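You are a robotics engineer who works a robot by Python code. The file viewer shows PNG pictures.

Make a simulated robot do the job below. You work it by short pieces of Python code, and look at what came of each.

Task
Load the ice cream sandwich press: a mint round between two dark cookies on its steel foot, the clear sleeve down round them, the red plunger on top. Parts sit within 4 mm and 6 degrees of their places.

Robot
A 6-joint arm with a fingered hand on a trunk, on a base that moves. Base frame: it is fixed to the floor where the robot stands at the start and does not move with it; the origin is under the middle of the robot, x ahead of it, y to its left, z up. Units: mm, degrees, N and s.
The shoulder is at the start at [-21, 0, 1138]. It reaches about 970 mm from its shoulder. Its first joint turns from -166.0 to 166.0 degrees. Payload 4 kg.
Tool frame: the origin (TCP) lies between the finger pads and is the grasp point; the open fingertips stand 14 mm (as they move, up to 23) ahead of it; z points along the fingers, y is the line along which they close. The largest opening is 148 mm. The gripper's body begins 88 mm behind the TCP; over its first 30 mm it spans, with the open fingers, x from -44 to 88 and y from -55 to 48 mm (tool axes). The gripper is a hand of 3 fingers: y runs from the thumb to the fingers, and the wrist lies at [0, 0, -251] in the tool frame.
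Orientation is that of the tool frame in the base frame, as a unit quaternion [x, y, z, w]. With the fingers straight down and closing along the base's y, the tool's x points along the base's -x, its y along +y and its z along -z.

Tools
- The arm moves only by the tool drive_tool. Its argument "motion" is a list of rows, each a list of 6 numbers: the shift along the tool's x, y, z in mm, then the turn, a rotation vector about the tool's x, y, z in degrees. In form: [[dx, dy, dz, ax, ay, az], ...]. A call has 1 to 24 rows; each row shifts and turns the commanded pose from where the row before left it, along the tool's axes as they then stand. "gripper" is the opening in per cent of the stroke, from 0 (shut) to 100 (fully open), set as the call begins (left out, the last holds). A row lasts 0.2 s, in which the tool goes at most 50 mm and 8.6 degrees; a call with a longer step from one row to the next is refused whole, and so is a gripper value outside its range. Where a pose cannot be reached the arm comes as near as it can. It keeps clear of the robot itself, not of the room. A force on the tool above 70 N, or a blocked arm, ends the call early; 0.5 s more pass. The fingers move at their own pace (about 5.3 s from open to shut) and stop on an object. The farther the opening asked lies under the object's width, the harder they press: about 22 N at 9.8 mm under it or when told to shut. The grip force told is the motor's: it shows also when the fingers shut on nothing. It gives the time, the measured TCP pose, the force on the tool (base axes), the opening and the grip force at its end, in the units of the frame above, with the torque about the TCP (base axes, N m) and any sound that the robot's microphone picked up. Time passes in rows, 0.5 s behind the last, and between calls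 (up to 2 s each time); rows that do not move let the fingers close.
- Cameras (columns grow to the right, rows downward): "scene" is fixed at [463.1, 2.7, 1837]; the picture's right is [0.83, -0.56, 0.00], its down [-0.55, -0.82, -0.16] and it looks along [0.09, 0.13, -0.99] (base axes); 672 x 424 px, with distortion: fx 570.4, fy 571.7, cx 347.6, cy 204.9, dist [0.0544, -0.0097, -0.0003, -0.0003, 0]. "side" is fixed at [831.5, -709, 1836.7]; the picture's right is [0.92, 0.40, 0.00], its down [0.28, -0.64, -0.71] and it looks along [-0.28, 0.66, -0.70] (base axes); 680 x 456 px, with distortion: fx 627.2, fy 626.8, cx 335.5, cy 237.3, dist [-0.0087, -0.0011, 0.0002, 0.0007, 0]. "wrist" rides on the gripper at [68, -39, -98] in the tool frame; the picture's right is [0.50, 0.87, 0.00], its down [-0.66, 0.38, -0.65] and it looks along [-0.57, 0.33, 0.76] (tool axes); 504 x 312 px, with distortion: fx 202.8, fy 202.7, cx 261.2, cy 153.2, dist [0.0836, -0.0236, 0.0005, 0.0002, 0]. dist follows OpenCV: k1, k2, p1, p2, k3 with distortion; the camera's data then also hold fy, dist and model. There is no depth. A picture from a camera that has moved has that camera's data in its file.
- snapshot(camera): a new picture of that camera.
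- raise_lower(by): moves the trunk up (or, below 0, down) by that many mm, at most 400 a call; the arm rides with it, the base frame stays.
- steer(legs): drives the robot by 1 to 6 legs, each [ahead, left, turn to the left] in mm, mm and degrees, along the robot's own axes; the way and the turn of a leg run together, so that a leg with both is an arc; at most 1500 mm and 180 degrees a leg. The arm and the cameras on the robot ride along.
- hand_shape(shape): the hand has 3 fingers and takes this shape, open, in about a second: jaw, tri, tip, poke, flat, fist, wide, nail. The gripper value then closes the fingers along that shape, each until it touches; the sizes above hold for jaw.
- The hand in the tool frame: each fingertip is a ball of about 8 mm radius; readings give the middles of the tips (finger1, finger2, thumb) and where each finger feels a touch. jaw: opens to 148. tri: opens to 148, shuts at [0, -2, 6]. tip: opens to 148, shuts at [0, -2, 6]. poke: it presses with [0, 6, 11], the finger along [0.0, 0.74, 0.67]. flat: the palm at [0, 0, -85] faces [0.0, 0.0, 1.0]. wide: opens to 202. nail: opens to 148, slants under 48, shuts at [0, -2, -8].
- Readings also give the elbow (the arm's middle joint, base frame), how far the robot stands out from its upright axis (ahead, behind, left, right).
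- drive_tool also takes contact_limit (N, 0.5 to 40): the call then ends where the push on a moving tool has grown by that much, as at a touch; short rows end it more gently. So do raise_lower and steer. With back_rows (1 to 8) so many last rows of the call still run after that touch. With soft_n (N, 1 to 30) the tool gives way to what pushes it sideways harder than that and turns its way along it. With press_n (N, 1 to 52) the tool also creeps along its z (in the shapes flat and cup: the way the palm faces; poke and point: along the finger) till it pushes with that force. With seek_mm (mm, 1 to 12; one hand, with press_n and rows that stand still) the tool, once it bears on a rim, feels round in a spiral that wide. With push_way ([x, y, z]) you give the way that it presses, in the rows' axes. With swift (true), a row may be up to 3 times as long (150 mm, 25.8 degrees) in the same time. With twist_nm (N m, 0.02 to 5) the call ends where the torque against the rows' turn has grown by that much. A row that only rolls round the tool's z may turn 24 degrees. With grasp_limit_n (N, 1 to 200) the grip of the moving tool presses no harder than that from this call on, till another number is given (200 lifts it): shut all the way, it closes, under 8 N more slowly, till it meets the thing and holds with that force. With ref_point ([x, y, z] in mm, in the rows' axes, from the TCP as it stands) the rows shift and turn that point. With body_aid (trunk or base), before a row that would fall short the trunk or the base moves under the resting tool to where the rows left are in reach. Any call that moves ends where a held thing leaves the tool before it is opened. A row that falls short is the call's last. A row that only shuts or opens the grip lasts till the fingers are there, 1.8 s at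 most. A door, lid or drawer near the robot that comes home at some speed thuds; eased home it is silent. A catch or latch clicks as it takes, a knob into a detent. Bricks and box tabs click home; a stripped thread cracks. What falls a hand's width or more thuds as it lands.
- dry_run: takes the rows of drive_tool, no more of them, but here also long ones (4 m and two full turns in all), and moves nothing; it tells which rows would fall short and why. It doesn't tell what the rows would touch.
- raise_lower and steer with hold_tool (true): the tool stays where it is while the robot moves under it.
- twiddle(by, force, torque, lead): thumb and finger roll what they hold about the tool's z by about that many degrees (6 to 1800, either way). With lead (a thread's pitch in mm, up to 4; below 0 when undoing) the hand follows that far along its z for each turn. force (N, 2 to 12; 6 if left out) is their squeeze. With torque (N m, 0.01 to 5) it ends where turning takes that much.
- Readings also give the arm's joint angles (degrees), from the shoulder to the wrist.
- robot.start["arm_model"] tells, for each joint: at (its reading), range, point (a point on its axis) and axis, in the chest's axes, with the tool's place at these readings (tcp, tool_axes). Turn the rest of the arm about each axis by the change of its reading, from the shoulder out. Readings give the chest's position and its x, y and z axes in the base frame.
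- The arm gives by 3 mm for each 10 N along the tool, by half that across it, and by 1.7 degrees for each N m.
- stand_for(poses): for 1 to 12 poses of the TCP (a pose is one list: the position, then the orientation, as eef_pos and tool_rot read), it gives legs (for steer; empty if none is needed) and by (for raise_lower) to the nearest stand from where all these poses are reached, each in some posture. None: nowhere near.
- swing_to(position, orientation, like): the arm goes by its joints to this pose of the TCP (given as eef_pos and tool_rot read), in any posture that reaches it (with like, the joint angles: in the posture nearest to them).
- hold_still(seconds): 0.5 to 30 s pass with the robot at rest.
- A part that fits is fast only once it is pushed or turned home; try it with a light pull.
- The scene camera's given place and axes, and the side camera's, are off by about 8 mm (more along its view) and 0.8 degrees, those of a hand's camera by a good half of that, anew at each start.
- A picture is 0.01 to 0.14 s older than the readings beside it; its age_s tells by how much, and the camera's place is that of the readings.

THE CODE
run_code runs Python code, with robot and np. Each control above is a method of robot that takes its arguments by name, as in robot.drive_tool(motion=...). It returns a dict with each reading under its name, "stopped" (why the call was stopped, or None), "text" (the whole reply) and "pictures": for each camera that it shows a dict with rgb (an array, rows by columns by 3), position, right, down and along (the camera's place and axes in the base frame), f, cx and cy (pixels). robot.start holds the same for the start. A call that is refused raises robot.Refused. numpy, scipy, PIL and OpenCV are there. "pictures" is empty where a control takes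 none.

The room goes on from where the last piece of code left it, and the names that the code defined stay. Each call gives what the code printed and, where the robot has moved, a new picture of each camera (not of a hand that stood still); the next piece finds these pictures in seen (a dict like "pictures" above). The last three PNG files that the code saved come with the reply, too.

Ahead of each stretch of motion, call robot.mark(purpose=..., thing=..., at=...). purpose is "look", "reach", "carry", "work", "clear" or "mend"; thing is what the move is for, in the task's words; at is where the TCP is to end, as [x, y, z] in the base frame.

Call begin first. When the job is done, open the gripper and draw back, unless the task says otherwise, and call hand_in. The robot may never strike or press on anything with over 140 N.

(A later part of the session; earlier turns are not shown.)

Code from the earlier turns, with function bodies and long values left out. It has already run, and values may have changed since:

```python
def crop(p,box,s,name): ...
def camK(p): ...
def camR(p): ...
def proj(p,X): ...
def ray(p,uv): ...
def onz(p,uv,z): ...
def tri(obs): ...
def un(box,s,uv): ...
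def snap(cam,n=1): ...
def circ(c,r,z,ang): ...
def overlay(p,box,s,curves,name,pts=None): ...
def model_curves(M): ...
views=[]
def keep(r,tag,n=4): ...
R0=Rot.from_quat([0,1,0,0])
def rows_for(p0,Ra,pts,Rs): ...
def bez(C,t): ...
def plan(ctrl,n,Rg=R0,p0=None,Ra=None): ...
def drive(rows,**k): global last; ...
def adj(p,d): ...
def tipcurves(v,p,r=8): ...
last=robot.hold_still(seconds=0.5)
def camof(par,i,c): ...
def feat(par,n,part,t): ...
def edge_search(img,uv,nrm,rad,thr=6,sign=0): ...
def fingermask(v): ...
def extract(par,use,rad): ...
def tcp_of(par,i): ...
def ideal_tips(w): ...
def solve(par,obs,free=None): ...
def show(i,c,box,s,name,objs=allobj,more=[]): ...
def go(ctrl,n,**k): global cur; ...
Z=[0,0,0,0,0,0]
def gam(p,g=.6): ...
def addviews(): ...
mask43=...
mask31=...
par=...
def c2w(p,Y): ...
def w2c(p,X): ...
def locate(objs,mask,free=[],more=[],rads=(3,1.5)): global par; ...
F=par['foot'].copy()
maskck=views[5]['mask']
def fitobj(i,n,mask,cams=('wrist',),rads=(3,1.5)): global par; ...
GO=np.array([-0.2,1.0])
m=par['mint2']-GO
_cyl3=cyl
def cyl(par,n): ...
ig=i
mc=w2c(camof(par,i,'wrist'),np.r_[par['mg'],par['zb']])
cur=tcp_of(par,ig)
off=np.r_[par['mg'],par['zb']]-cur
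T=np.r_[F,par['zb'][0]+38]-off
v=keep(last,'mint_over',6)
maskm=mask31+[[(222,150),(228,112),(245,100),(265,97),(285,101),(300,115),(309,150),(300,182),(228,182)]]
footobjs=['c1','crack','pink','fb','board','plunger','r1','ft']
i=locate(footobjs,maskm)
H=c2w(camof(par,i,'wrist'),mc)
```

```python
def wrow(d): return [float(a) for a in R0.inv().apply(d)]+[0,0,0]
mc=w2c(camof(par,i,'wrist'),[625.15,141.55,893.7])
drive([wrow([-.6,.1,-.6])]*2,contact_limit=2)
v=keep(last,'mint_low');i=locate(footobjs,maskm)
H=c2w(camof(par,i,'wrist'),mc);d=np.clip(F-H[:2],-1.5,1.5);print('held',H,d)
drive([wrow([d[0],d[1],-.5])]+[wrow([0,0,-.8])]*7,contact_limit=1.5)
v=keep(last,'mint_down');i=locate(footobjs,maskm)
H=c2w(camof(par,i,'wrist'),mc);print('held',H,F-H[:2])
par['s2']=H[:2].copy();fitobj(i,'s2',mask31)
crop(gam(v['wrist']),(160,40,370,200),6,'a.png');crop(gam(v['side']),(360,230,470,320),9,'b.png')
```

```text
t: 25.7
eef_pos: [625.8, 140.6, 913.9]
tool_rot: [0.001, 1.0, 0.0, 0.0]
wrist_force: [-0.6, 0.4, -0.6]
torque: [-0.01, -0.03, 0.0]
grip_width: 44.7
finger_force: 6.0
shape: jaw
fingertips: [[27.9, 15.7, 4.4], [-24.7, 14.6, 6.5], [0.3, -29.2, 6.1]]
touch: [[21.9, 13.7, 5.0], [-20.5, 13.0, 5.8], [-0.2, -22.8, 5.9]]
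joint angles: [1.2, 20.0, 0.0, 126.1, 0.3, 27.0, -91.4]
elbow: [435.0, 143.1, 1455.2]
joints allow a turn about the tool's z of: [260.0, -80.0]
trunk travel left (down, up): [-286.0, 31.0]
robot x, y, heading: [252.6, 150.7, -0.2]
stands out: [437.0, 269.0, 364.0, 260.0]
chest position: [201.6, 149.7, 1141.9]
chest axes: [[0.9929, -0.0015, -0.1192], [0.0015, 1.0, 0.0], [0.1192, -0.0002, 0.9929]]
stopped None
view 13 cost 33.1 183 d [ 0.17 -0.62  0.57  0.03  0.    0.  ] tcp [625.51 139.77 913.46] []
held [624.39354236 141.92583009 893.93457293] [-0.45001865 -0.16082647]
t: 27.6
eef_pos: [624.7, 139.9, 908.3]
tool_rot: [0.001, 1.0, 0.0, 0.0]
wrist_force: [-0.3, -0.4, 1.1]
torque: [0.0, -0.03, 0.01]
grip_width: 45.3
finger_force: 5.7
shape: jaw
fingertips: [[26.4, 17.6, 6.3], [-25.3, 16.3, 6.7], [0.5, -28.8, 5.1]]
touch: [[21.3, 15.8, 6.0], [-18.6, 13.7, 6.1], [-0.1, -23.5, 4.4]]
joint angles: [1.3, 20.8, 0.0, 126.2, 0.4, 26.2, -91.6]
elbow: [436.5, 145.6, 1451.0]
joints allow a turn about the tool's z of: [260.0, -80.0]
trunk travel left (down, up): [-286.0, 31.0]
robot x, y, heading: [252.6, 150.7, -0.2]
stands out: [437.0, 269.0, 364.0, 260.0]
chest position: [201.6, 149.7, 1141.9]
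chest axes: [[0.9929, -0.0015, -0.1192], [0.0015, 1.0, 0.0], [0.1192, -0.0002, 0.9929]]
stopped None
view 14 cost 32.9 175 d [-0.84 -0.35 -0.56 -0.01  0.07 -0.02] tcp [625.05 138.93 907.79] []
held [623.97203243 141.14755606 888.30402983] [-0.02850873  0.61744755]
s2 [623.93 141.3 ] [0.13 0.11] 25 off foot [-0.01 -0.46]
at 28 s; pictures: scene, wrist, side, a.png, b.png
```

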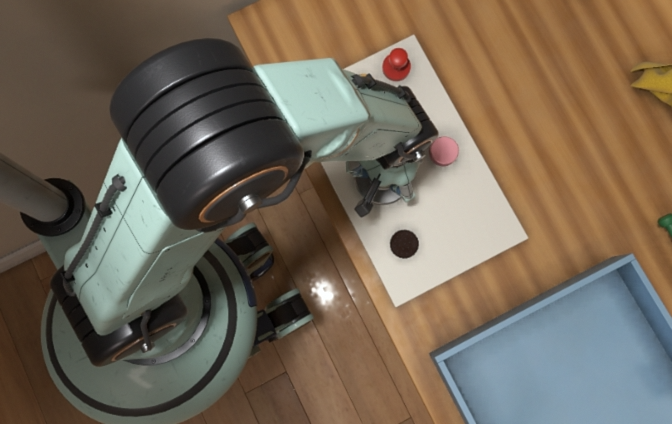

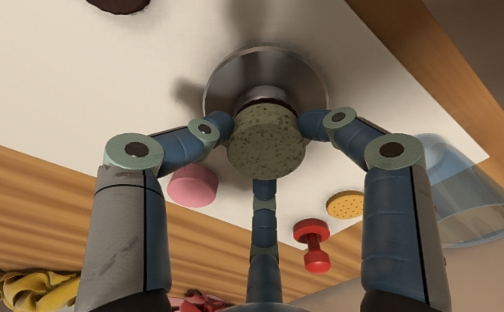

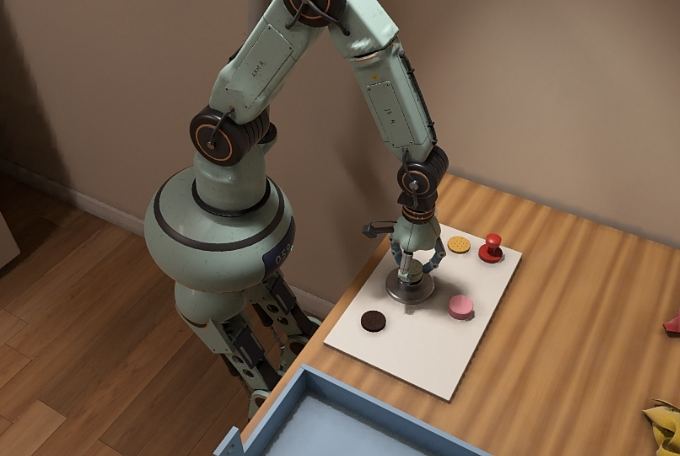

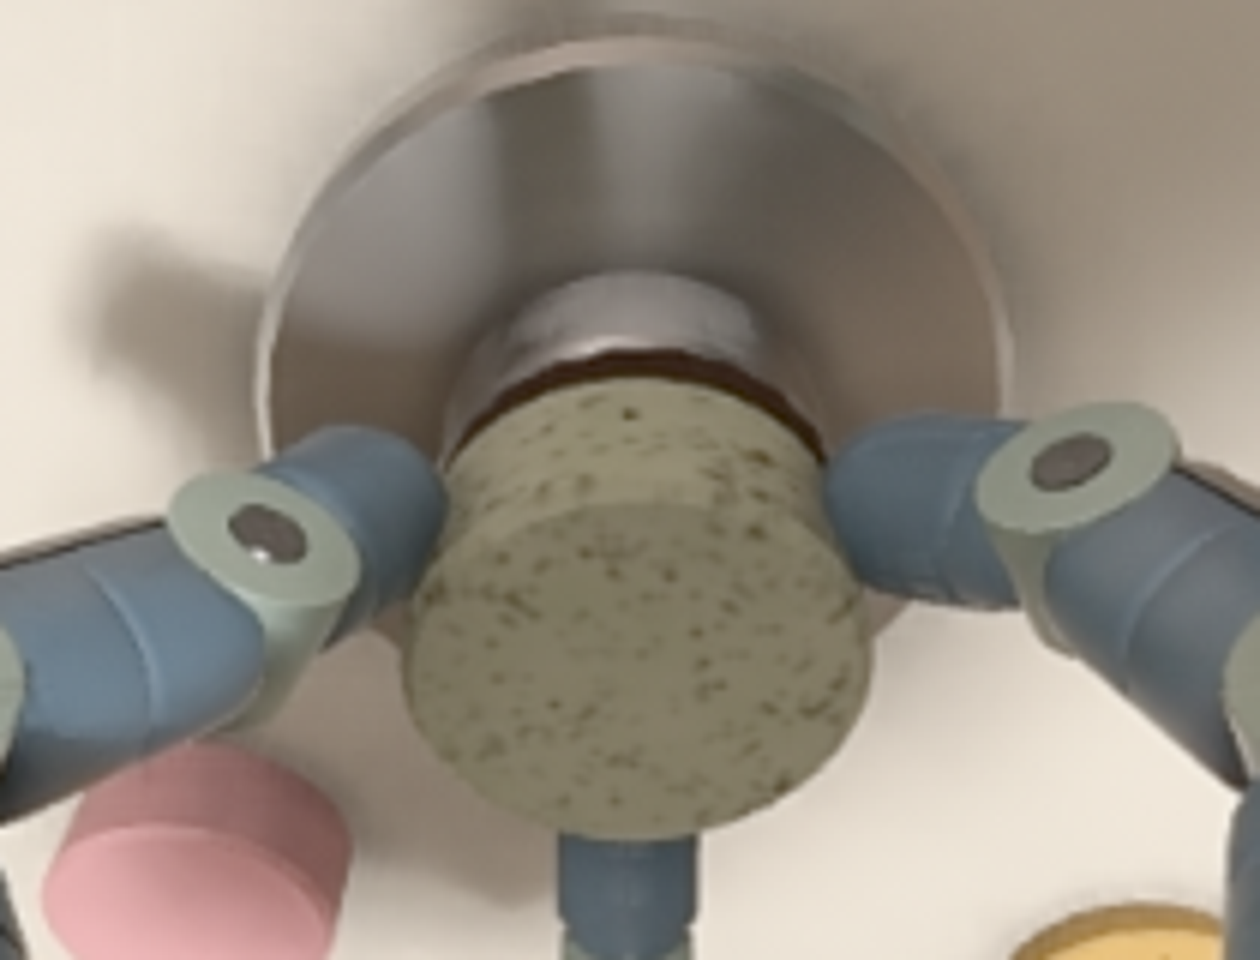

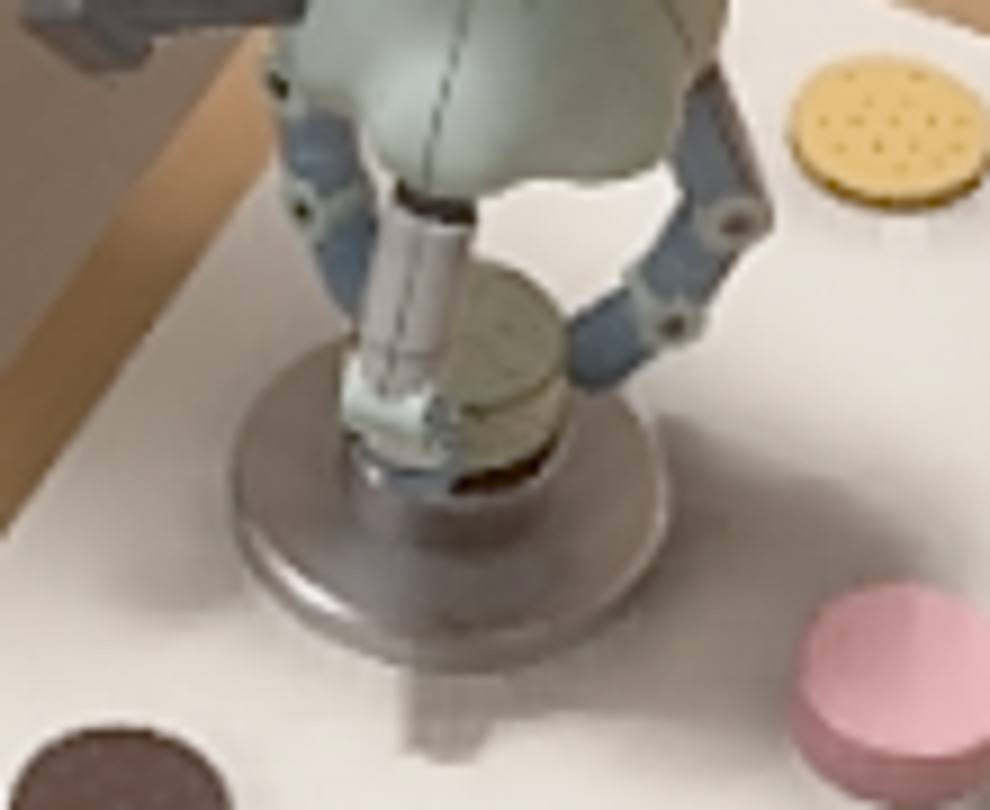

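```python
cur=tcp_of(par,len(views)-1)
robot.mark(purpose="clear",thing="mint round",at=list(map(float,cur)))
drive([Z],gripper=44)
v=keep(last,'mint_free');i=locate(footobjs,mask43+maskm[-1:],free=['c1']);fitobj(i,'s2',mask43)
crop(gam(v['wrist']),(160,40,370,200),6,'a.png')
cur=tcp_of(par,i);m=par['c1']-GO
robot.mark(purpose="reach",thing="dark cookie",at=[m[0],m[1],867])
go([[cur[0],cur[1],975],[cur[0],cur[1],965],[m[0],m[1]-5,975],[m[0],m[1],940],[m[0],m[1],886]],11)
v=keep(last,'over_c1')
i=locate(['pink','fb','board','c1','s2'],mask43,free=['c1'])
show(i,'wrist',(0,0,504,290),3,'b.png',['c1','pink','fb','board','s2','s1'])
show(i,'side',(370,240,450,320),12,'c.png',['s1','s2','fb'])
```

```text
t: 28.6
eef_pos: [624.6, 139.9, 907.9]
tool_rot: [0.001, 1.0, 0.0, 0.0]
wrist_force: [-1.0, -0.4, 0.5]
mean force: [0.05, 0.23, 0.42]
torque: [-0.01, 0.01, 0.01]
grip_width: 66.0
finger_force: 0.0
shape: jaw
fingertips: [[36.8, 21.3, 5.9], [-35.0, 21.8, 6.0], [0.3, -39.8, 5.9]]
joint angles: [1.3, 20.8, 0.0, 126.3, 0.4, 26.1, -91.6]
elbow: [436.5, 145.6, 1451.0]
joints allow a turn about the tool's z of: [260.0, -80.0]
trunk travel left (down, up): [-286.0, 31.0]
robot x, y, heading: [252.6, 150.7, -0.2]
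stands out: [442.0, 269.0, 364.0, 260.0]
chest position: [201.6, 149.7, 1141.8]
chest axes: [[0.9929, -0.0015, -0.1192], [0.0015, 1.0, 0.0], [0.1192, -0.0002, 0.9929]]
stopped None
view 15 cost 36.6 191 d [-0.8  -0.42 -0.41  0.02  0.06 -0.01] tcp [624.87 138.98 907.23] [('c1', array([589.65,  24.01]), array([0.27, 0.3 ]))]
s2 [623.64 141.37] [0.12 0.11] 27 off foot [-0.3 -0.4]
t: 31.3
eef_pos: [589.3, 24.5, 887.7]
tool_rot: [0.001, 1.0, 0.0, 0.0]
wrist_force: [0.2, -0.2, 1.2]
torque: [0.02, 0.02, -0.01]
grip_width: 65.8
finger_force: 0.0
shape: jaw
fingertips: [[34.8, 20.4, 6.2], [-34.4, 19.8, 6.0], [0.3, -39.8, 5.9]]
joint angles: [19.5, 23.0, 0.0, 129.1, 6.2, 21.6, -115.1]
elbow: [440.6, 89.9, 1444.4]
joints allow a turn about the tool's z of: [290.0, -50.0]
trunk travel left (down, up): [-286.0, 31.0]
robot x, y, heading: [252.6, 150.7, -0.2]
stands out: [406.0, 269.0, 364.0, 260.0]
chest position: [201.5, 149.7, 1141.9]
chest axes: [[0.9929, -0.0015, -0.1191], [0.0015, 1.0, 0.0], [0.1191, -0.0002, 0.9929]]
stopped None
view 16 cost 29.3 122 d [ 0.51  0.79 -0.28  0.04 -0.07  0.03] tcp [589.18  22.41 886.93] [('c1', array([589.94,  23.71]), array([0.19, 0.17]))]
at 31 s; pictures: scene, wrist, side, a.png, b.png, c.png
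```

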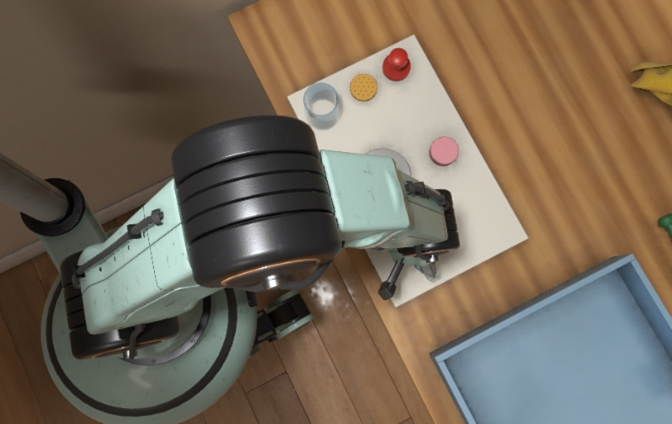

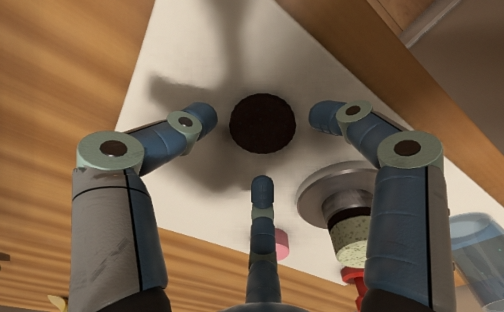

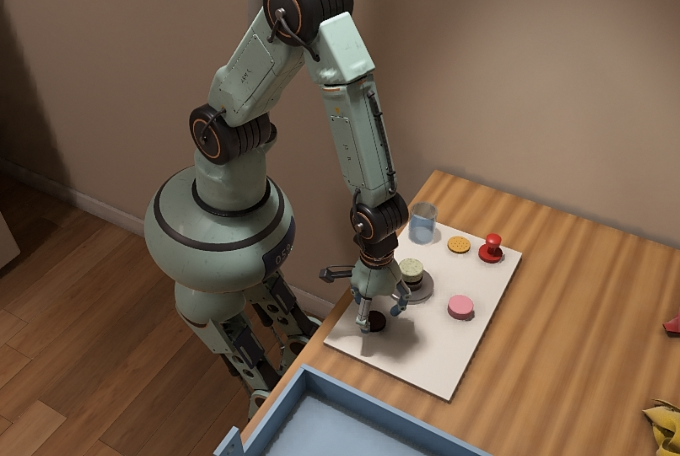

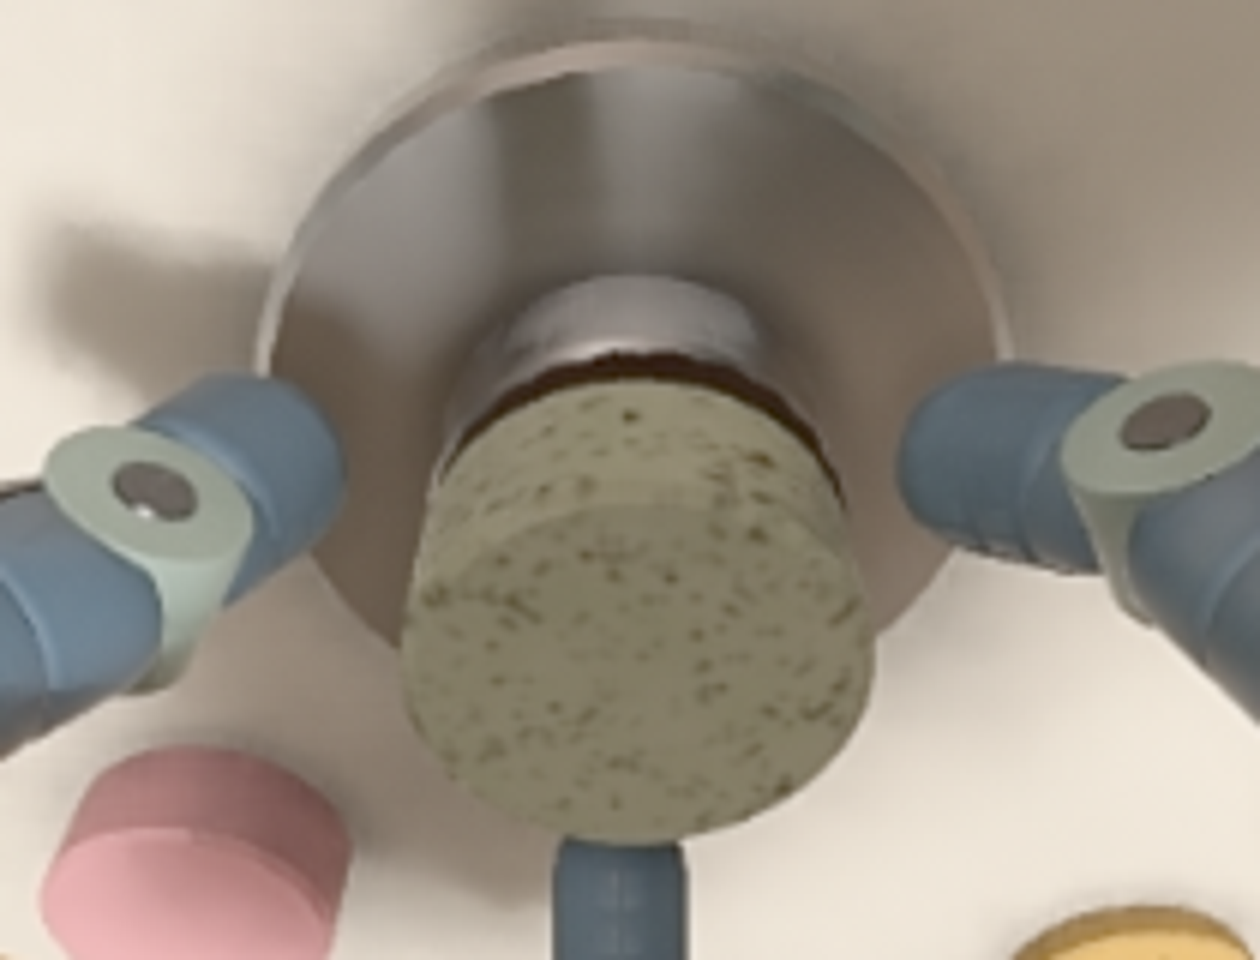

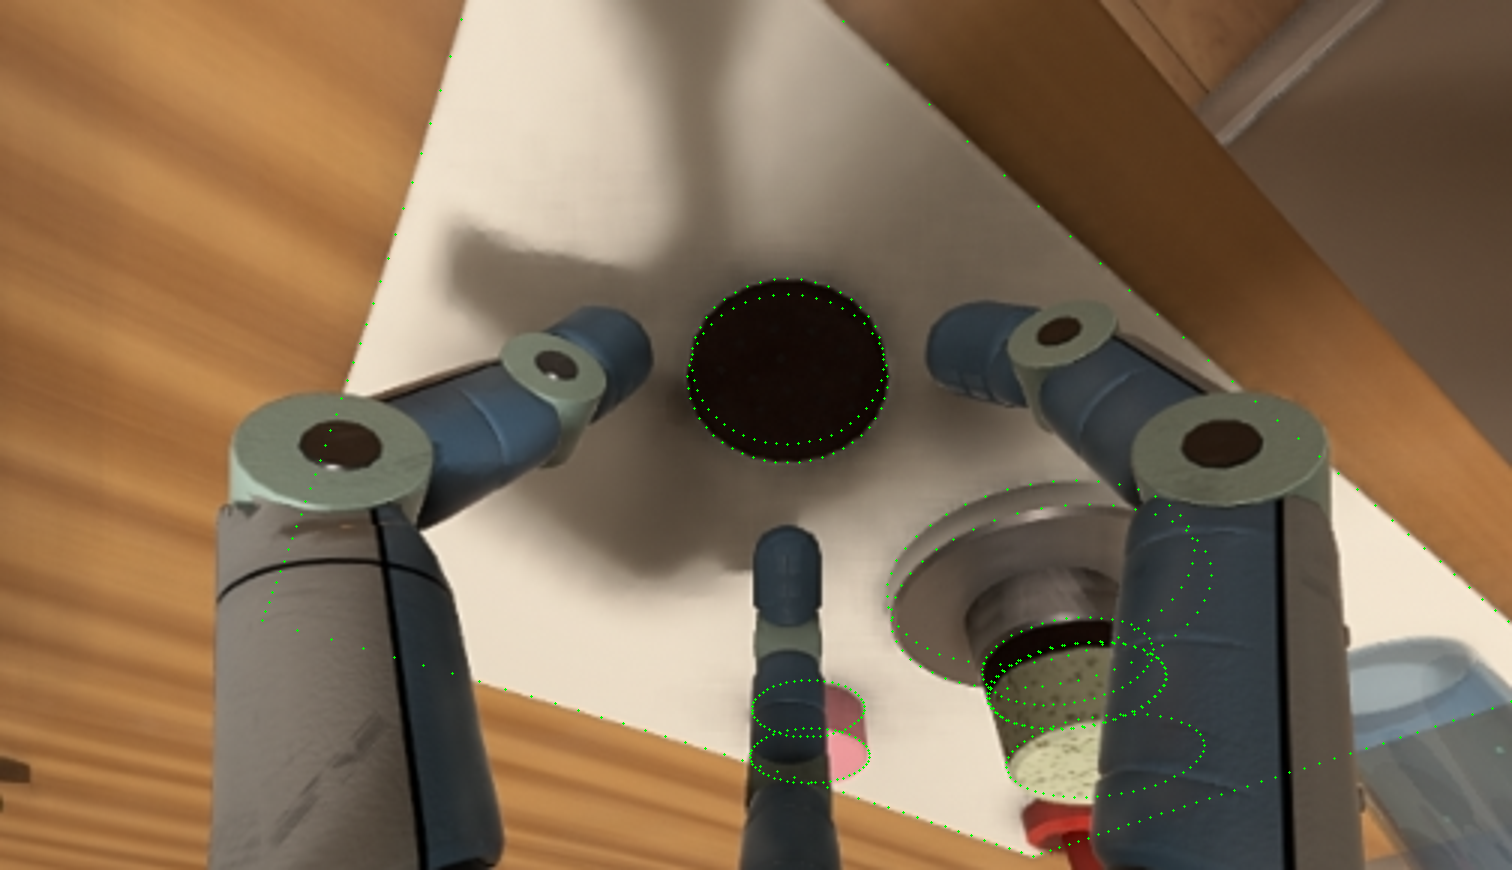

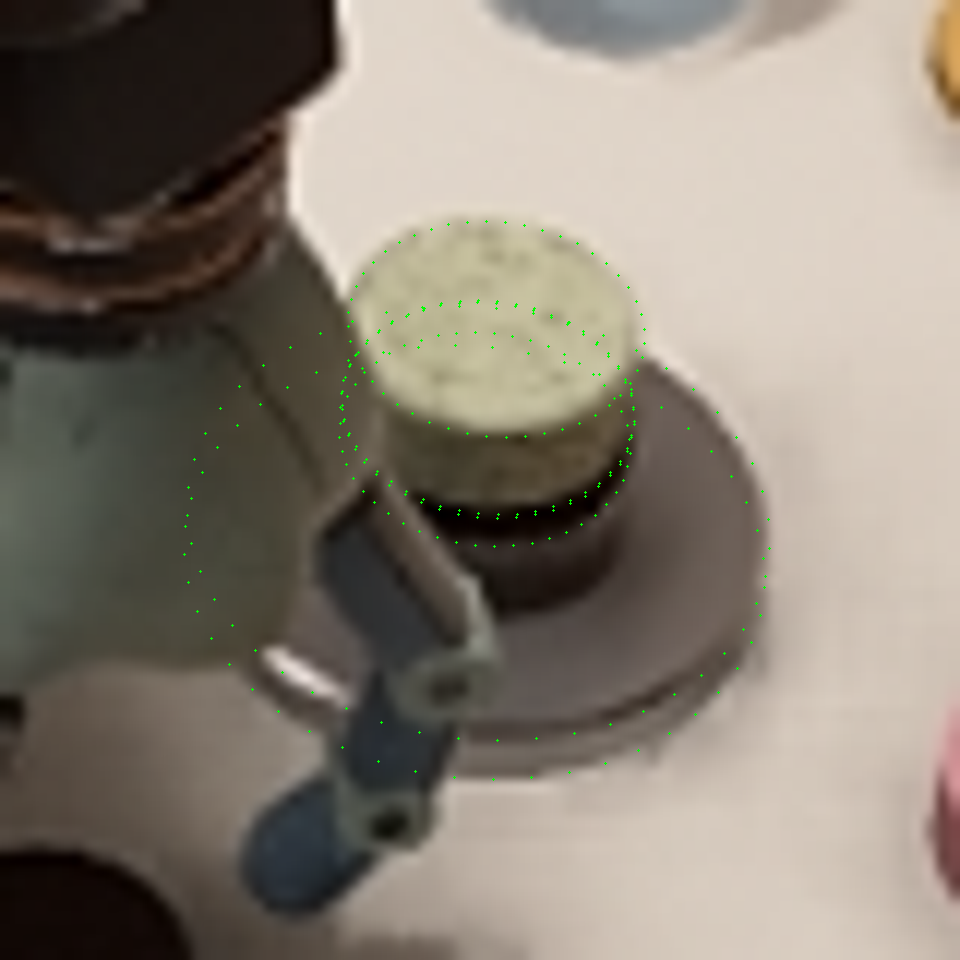

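```python
cur=tcp_of(par,len(views)-1);m=par['c1']-GO;d=m-cur[:2]
robot.mark(purpose="reach",thing="dark cookie",at=[m[0],m[1],867])
dz=(cur[2]-871)/4
drive([wrow([d[0]/4,d[1]/4,-dz])]*4+[wrow([0,0,-1.2])]*6,contact_limit=2)
if last['stopped'] and abs(last['eef_pos'][2]-867)<3:
    drive([Z],gripper=0,grasp_limit_n=6)
v=keep(last,'grip_c1');par['c1g']=par['c1'].copy()
i=locate(['pink','fb','board','c1g','s2'],mask31,free=['c1g']);ig=i
ckc=w2c(camof(par,i,'wrist'),np.r_[par['c1g'],par['zb']])
crop(gam(v['wrist']),(160,70,370,220),6,'a.png')
```

```text
t: 33.6
eef_pos: [589.7, 23.5, 867.5]
tool_rot: [0.001, 1.0, 0.0, 0.0]
wrist_force: [-0.5, 0.9, -0.6]
torque: [0.01, -0.01, -0.01]
grip_width: 65.8
finger_force: 0.0
shape: jaw
fingertips: [[34.8, 20.4, 6.2], [-34.4, 19.8, 6.0], [0.3, -39.8, 5.9]]
touch: [-, [-34.5, 20.8, 14.9], -]
joint angles: [19.1, 26.0, 0.0, 128.8, 7.0, 18.8, -115.6]
elbow: [453.9, 87.0, 1433.3]
joints allow a turn about the tool's z of: [290.0, -50.0]
trunk travel left (down, up): [-286.0, 31.0]
robot x, y, heading: [252.6, 150.7, -0.2]
stands out: [408.0, 269.0, 364.0, 260.0]
chest position: [201.6, 149.7, 1141.8]
chest axes: [[0.9929, -0.0015, -0.1192], [0.0015, 1.0, 0.0], [0.1192, -0.0002, 0.9929]]
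stopped in row 9: the force on the tool changed by as much as was asked; the commanded pose now lies on the row's line, as far along as the tool got
stopped stopped in row 9: the force on the tool changed by as much as was asked; the commanded pose now lies on the row's line, as far along as the tool got
t: 34.9
eef_pos: [589.7, 23.5, 867.6]
tool_rot: [0.001, 1.0, 0.0, 0.0]
wrist_force: [-0.1, -0.4, 0.4]
mean force: [0.01, -0.22, 0.56]
torque: [-0.01, 0.01, 0.02]
grip_width: 46.0
finger_force: 6.0
shape: jaw
fingertips: [[25.5, 15.5, 5.6], [-26.2, 15.6, 6.2], [-0.7, -30.9, 5.2]]
touch: [[20.5, 13.0, 7.6], [-21.0, 13.1, 7.9], [-0.8, -25.4, 7.2]]
joint angles: [19.1, 26.0, 0.0, 128.8, 7.0, 18.9, -115.6]
elbow: [453.9, 87.0, 1433.3]
joints allow a turn about the tool's z of: [290.0, -50.0]
trunk travel left (down, up): [-286.0, 31.0]
robot x, y, heading: [252.6, 150.7, -0.2]
stands out: [403.0, 269.0, 364.0, 260.0]
chest position: [201.6, 149.7, 1141.8]
chest axes: [[0.9929, -0.0015, -0.1192], [0.0015, 1.0, 0.0], [0.1192, -0.0002, 0.9929]]
stopped None
view 17 cost 30.7 123 d [-0.06  0.59  0.26  0.02 -0.04 -0.02] tcp [590.94  23.52 867.89] [('c1g', array([590.9 ,  23.33]), array([0.18, 0.2 ]))]
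at 35 s; pictures: scene, wrist, side, a.png
```

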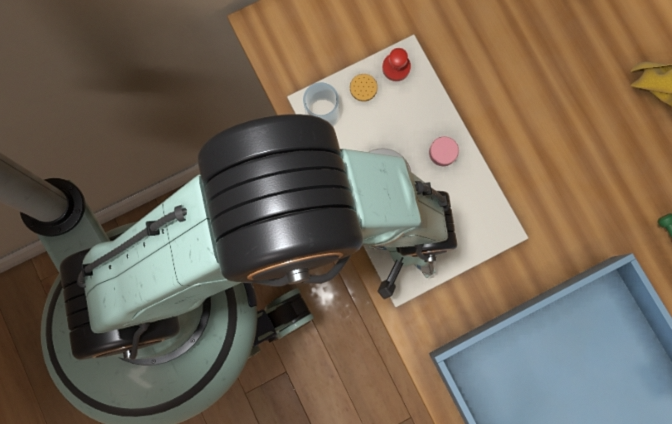

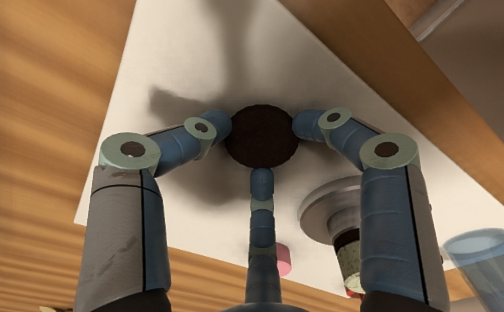

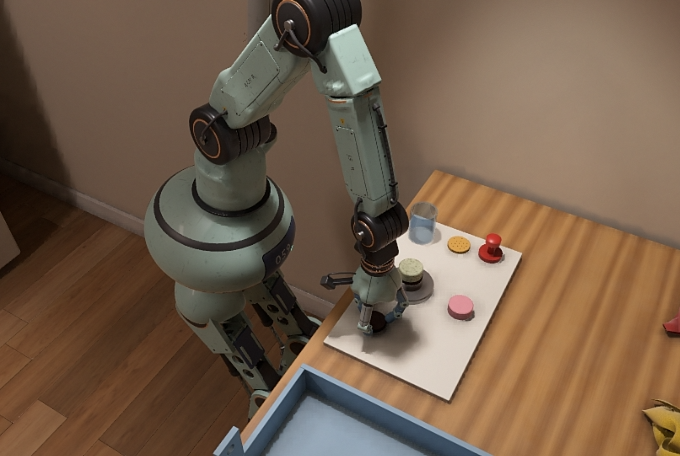

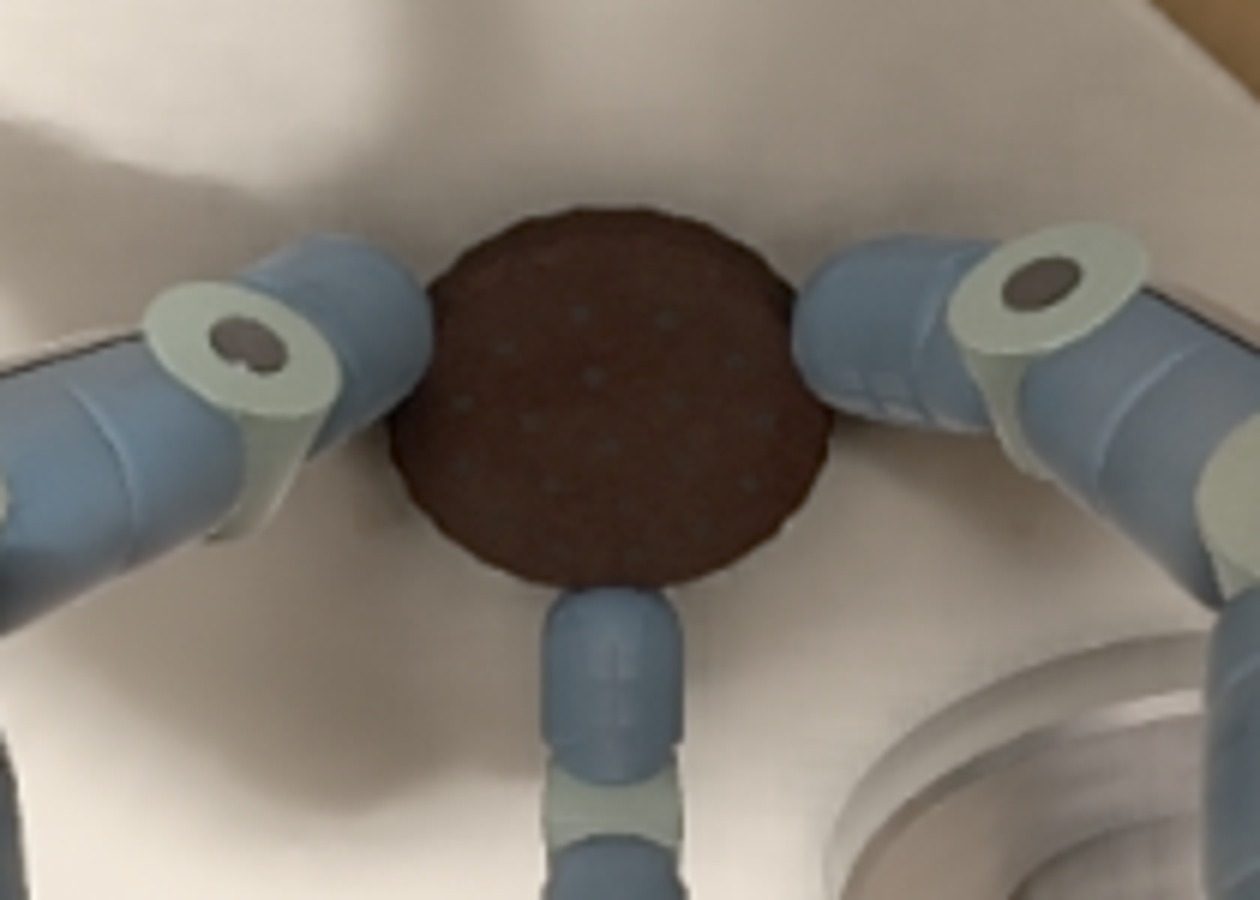

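```python
cur=tcp_of(par,ig);off=np.r_[par['c1g'],par['zb']]-cur;print(off)
T=np.r_[F,par['zb'][0]+58]-off
ctrl=[[cur[0],cur[1],965],[cur[0],cur[1],975],[T[0],T[1],975],T+[0,0,7]]
print(plan(ctrl,13,p0=cur,Ra=R0)[1].round())
robot.mark(purpose="carry",thing="dark cookie",at=list(map(float,T)))
go(ctrl,13)
v=keep(last,'c1_over',6)
footobjs=['crack','pink','fb','board','plunger','r1','ft']
maskc=mask31+[[(222,130),(230,100),(245,88),(265,86),(285,92),(296,108),(304,135),(300,175),(225,175)]]
i=locate(footobjs,maskc)
H=c2w(camof(par,i,'wrist'),ckc);print('held',H,F-H[:2])
par['h_ck']=H.copy();H2=fitobj(i,'h_ck',mask31).copy()
show(i,'wrist',(180,20,350,180),7,'a.png',['r1','h_ck','s2'])
show(i,'side',(370,230,450,320),11,'b.png',['fb','h_ck','s1'])
del par['h_ck']
```

```text
[ -0.04591294  -0.19326681 -15.49243787]
[[591.  24. 875.]
 [591.  24. 886.]
 [591.  24. 902.]
 [591.  26. 920.]
 [593.  31. 940.]
 [597.  44. 956.]
 [602.  64. 964.]
 [608.  85. 965.]
 [614. 105. 962.]
 [618. 122. 957.]
 [622. 134. 949.]
 [624. 141. 939.]
 [624. 142. 933.]]
t: 35.9
eef_pos: [588.7, 26.5, 902.0]
tool_rot: [0.001, 1.0, 0.0, 0.001]
wrist_force: [0.3, -0.1, 0.4]
torque: [0.0, -0.01, -0.03]
grip_width: 31.8
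finger_force: 0.1
shape: jaw
fingertips: [[20.4, 11.5, 6.5], [-19.4, 11.2, 5.7], [0.5, -24.8, 6.5]]
joint angles: [19.2, 20.8, 0.0, 129.1, 5.6, 23.6, -114.3]
elbow: [429.7, 94.4, 1453.7]
joints allow a turn about the tool's z of: [280.0, -60.0]
trunk travel left (down, up): [-286.0, 31.0]
robot x, y, heading: [252.6, 150.7, -0.2]
stands out: [398.0, 269.0, 365.0, 260.0]
chest position: [201.3, 149.8, 1141.8]
chest axes: [[0.9929, -0.0015, -0.119], [0.0015, 1.0, -0.0001], [0.119, -0.0001, 0.9929]]
stopped in row 4: the held thing left the tool; the commanded pose is now the measured one
stopped stopped in row 4: the held thing left the tool; the commanded pose is now the measured one
view 18 cost 31.4 122 d [-1.46 -0.24 -0.39 -0.04 -0.06  0.02] tcp [590.22  24.28 901.07] []
held [589.97300578  24.06212293 885.42209009] [ 33.97051792 117.70288068]
h_ck [588.88  24.94 885.4 ] [0.3  0.32 0.25] 2 off foot [ -35.06 -116.83]
at 37 s; pictures: scene, wrist, side, a.png, b.png
```

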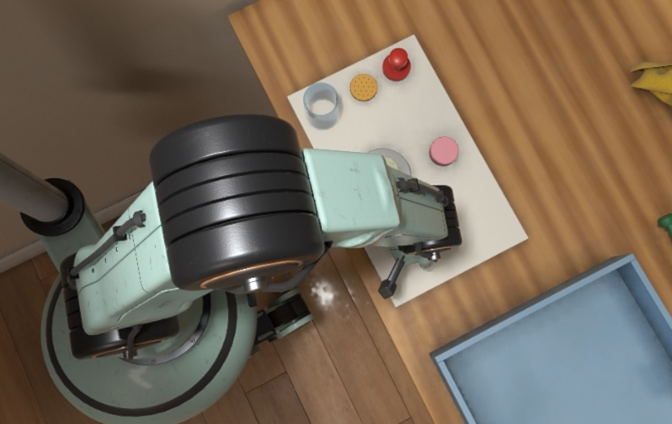

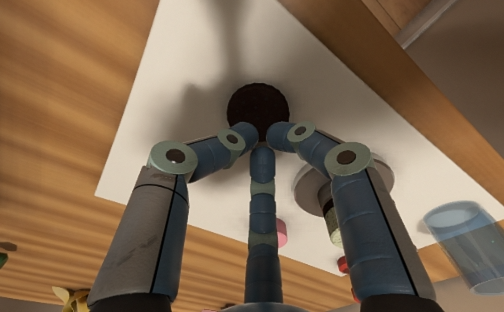

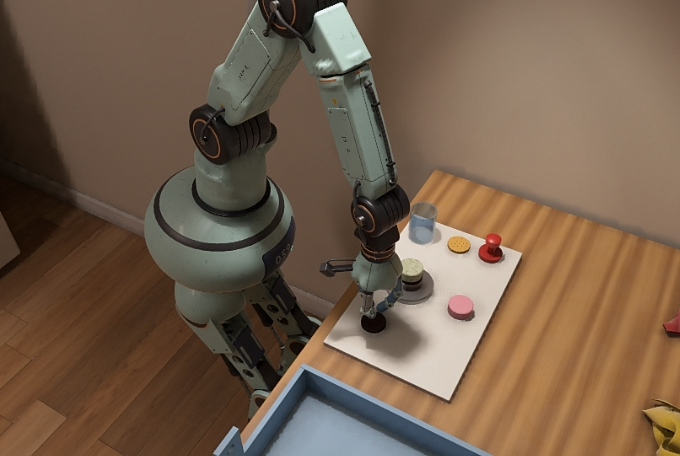

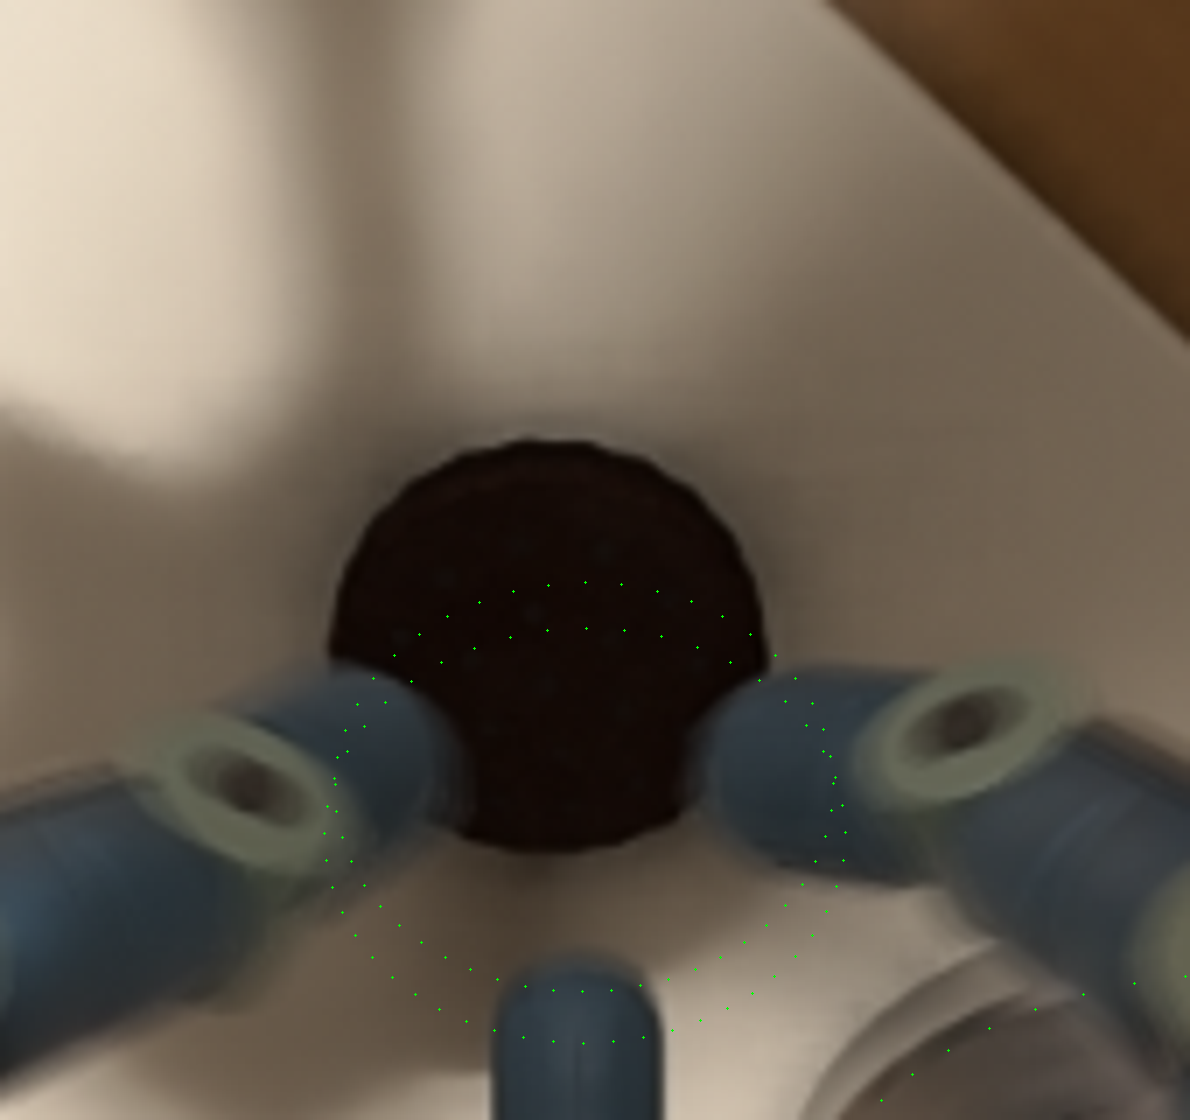

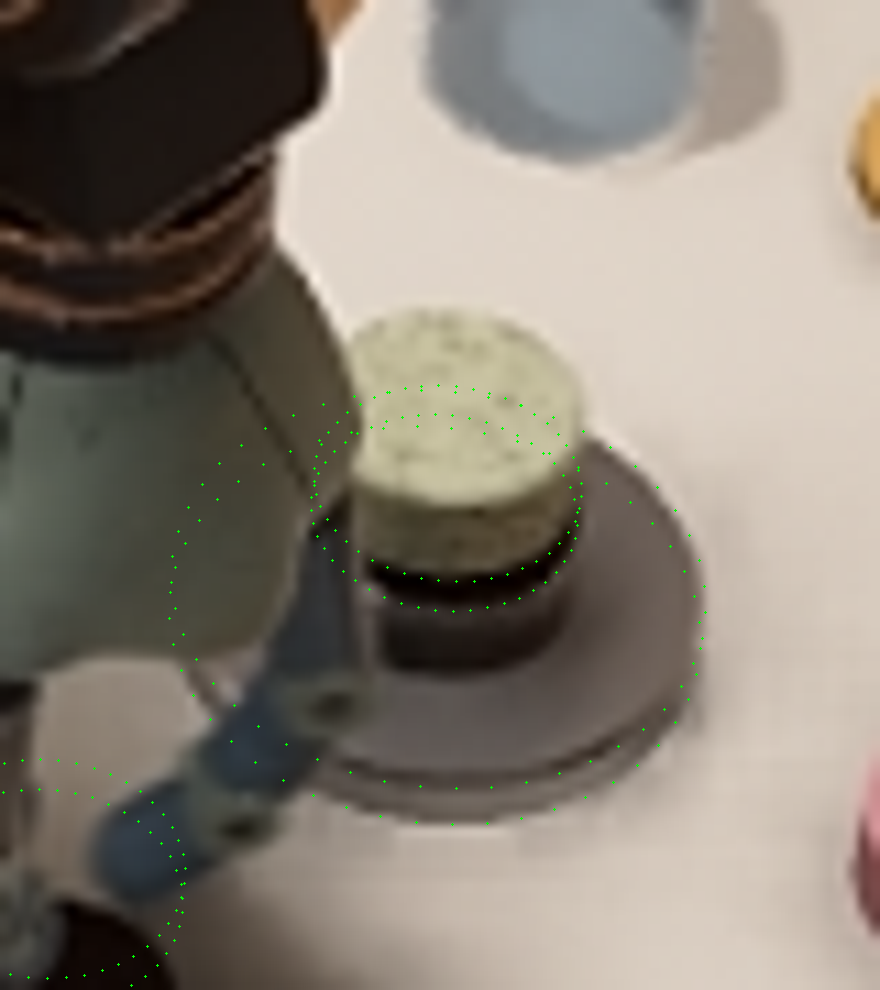

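```python
v=keep(last,'c1_slipped')
mask0=[[(80,312),(130,160),(150,135),(225,122),(250,118),(262,130),(262,150),(195,190),(180,312)],[(350,312),(325,185),(265,150),(263,128),(278,117),(312,118),(372,140),(445,312)],[(242,312),(247,140),(278,140),(286,312)]]
par['c1']=par['c1']+[1.5,-2]
i=locate(['fb','board','c1','sleeve','pink'],mask0,free=['c1'],rads=(4,3,1.5))
show(i,'wrist',(180,50,350,180),7,'b.png',['c1'])
cur=tcp_of(par,i);m=par['c1']-np.array([-.2,.6])
robot.mark(purpose="mend",thing="dark cookie",at=[m[0],m[1],866])
go([[m[0],m[1],890],[m[0],m[1],880]],8,gripper=42)
```

```text
view 19 cost 32.4 142 d [-1.27 -0.18 -0.72 -0.02 -0.06  0.01] tcp [589.97  24.36 901.26] [('c1', array([591.02,  21.72]), array([0.21, 0.2 ]))]
t: 38.6
eef_pos: [591.2, 21.4, 880.9]
tool_rot: [0.001, 1.0, 0.0, 0.0]
wrist_force: [0.8, -0.8, 0.5]
torque: [0.0, -0.01, 0.0]
grip_width: 60.6
finger_force: 0.0
shape: jaw
fingertips: [[32.9, 19.1, 6.2], [-34.2, 18.7, 5.6], [-0.2, -39.6, 6.9]]
joint angles: [19.5, 24.1, 0.0, 128.6, 6.4, 20.9, -115.4]
elbow: [444.4, 83.7, 1437.3]
joints allow a turn about the tool's z of: [290.0, -50.0]
trunk travel left (down, up): [-286.0, 31.0]
robot x, y, heading: [252.6, 150.7, -0.2]
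stands out: [408.0, 269.0, 364.0, 260.0]
chest position: [201.7, 149.6, 1141.9]
chest axes: [[0.9929, -0.0015, -0.1192], [0.0015, 1.0, 0.0], [0.1192, -0.0002, 0.9929]]
stopped None
at 39 s; pictures: scene, wrist, side, b.png
```

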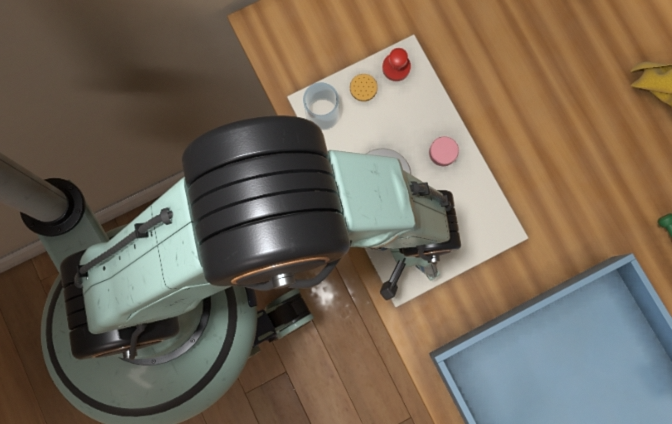

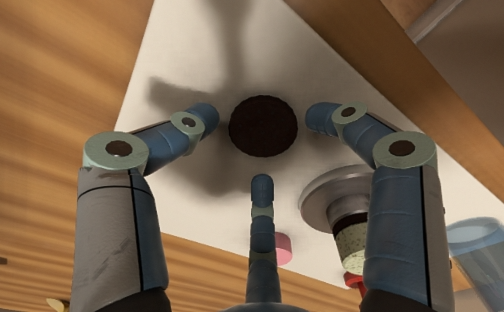

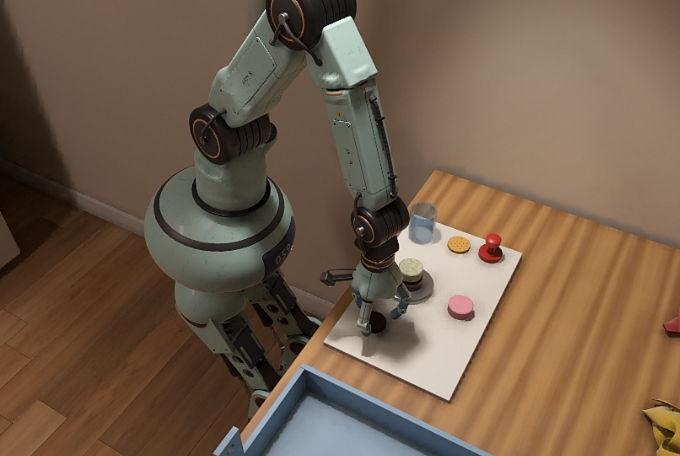

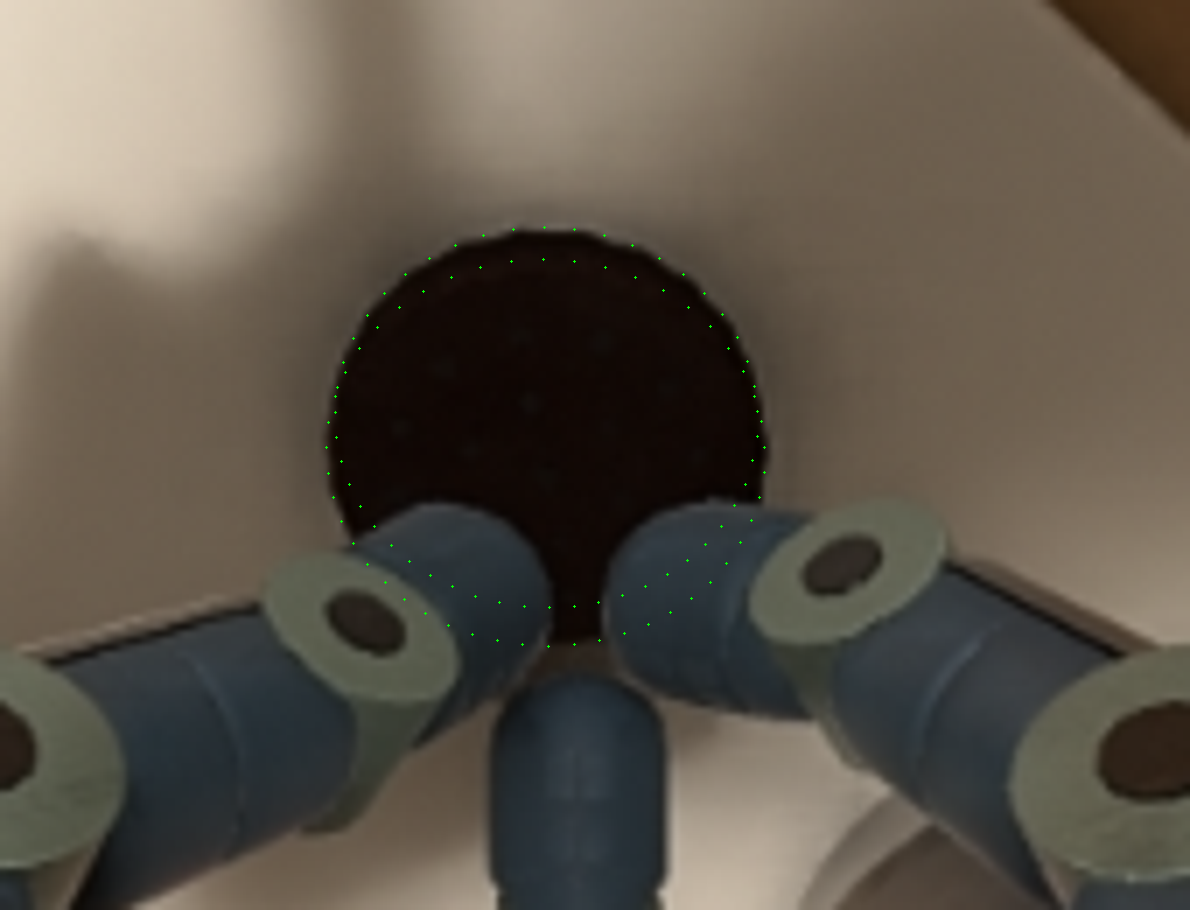

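```python
robot.mark(purpose="mend",thing="dark cookie",at=[m[0],m[1],866])
drive([wrow([0,0,-4])]*2+[wrow([0,0,-2])]*5,contact_limit=4)
drive([Z]*3,press_n=4.5)
v=keep(last,'c1_pressed');i=locate(['fb','board','c1','sleeve','pink'],mask43)
drive([Z],gripper=0,grasp_limit_n=5,press_n=4.5)
v=keep(last,'grip_c1b');par['c1g']=par['c1'].copy()
i=locate(['pink','fb','board','c1g','s2'],mask31,free=['c1g']);ig=i
ckc=w2c(camof(par,i,'wrist'),np.r_[par['c1g'],par['zb']])
crop(gam(v['wrist']),(160,70,370,220),6,'a.png')
```

```text
t: 40.3
eef_pos: [590.0, 21.5, 867.2]
tool_rot: [0.001, 1.0, 0.0, 0.0]
wrist_force: [0.4, 0.1, 0.3]
torque: [-0.02, -0.01, 0.02]
grip_width: 61.2
finger_force: 0.0
shape: jaw
fingertips: [[33.9, 19.4, 5.5], [-34.2, 18.7, 5.6], [-0.2, -39.6, 6.9]]
touch: [[33.1, 21.1, 16.5], -, -]
joint angles: [19.6, 26.1, 0.0, 128.6, 7.1, 19.0, -116.2]
elbow: [452.9, 82.6, 1433.4]
joints allow a turn about the tool's z of: [290.0, -50.0]
trunk travel left (down, up): [-286.0, 31.0]
robot x, y, heading: [252.6, 150.7, -0.2]
stands out: [407.0, 269.0, 364.0, 260.0]
chest position: [201.5, 149.7, 1141.8]
chest axes: [[0.9929, -0.0015, -0.1192], [0.0015, 1.0, 0.0], [0.1192, -0.0002, 0.9929]]
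stopped in row 6: the force on the tool changed by as much as was asked; the commanded pose now lies on the row's line, as far along as the tool got
stopped stopped in row 6: the force on the tool changed by as much as was asked; the commanded pose now lies on the row's line, as far along as the tool got
t: 41.2
eef_pos: [590.2, 21.4, 866.9]
tool_rot: [0.001, 1.0, 0.001, 0.001]
wrist_force: [0.5, 0.7, 3.2]
mean force: [-0.2, 0.02, 3.85]
torque: [0.07, -0.07, 0.01]
grip_width: 61.8
finger_force: 0.1
shape: jaw
fingertips: [[33.9, 19.4, 5.5], [-34.2, 18.7, 5.6], [-0.2, -39.6, 6.9]]
touch: [[34.4, 19.1, 15.4], [-33.7, 20.2, 14.7], -]
joint angles: [19.6, 26.1, 0.0, 128.6, 7.5, 18.9, -116.5]
elbow: [454.9, 82.2, 1430.7]
joints allow a turn about the tool's z of: [290.0, -50.0]
trunk travel left (down, up): [-286.0, 31.0]
robot x, y, heading: [252.6, 150.7, -0.2]
stands out: [407.0, 269.0, 364.0, 260.0]
chest position: [201.5, 149.7, 1141.8]
chest axes: [[0.9929, -0.0015, -0.1191], [0.0015, 1.0, 0.0], [0.1191, -0.0002, 0.9929]]
stopped None
view 20 cost 37.2 126 d [-1.21  0.79 -1.48  0.06 -0.02  0.05] tcp [591.15  20.42 867.55] []
t: 42.6
eef_pos: [590.7, 22.1, 867.3]
tool_rot: [0.001, 1.0, 0.0, 0.001]
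wrist_force: [0.3, 0.1, 3.0]
torque: [0.06, -0.01, 0.04]
grip_width: 44.8
finger_force: 4.8
shape: jaw
fingertips: [[28.6, 15.7, 4.6], [-27.3, 16.2, 5.3], [0.2, -28.1, 6.2]]
touch: [[22.6, 14.4, 7.8], [-22.9, 13.4, 9.1], [0.1, -22.5, 6.8]]
joint angles: [19.5, 26.2, 0.0, 128.5, 7.1, 18.9, -116.1]
elbow: [455.1, 82.8, 1431.8]
joints allow a turn about the tool's z of: [290.0, -50.0]
trunk travel left (down, up): [-286.0, 31.0]
robot x, y, heading: [252.6, 150.7, -0.2]
stands out: [404.0, 269.0, 365.0, 260.0]
chest position: [201.5, 149.8, 1141.8]
chest axes: [[0.9929, -0.0014, -0.1192], [0.0014, 1.0, -0.0001], [0.1192, -0.0001, 0.9929]]
stopped None
view 21 cost 38.2 122 d [-0.95  0.67 -0.66  0.01  0.07  0.01] tcp [591.81  20.78 867.37] [('c1g', array([591.03,  23.88]), array([0.2, 0.2]))]
at 43 s; pictures: scene, wrist, side, a.png
```

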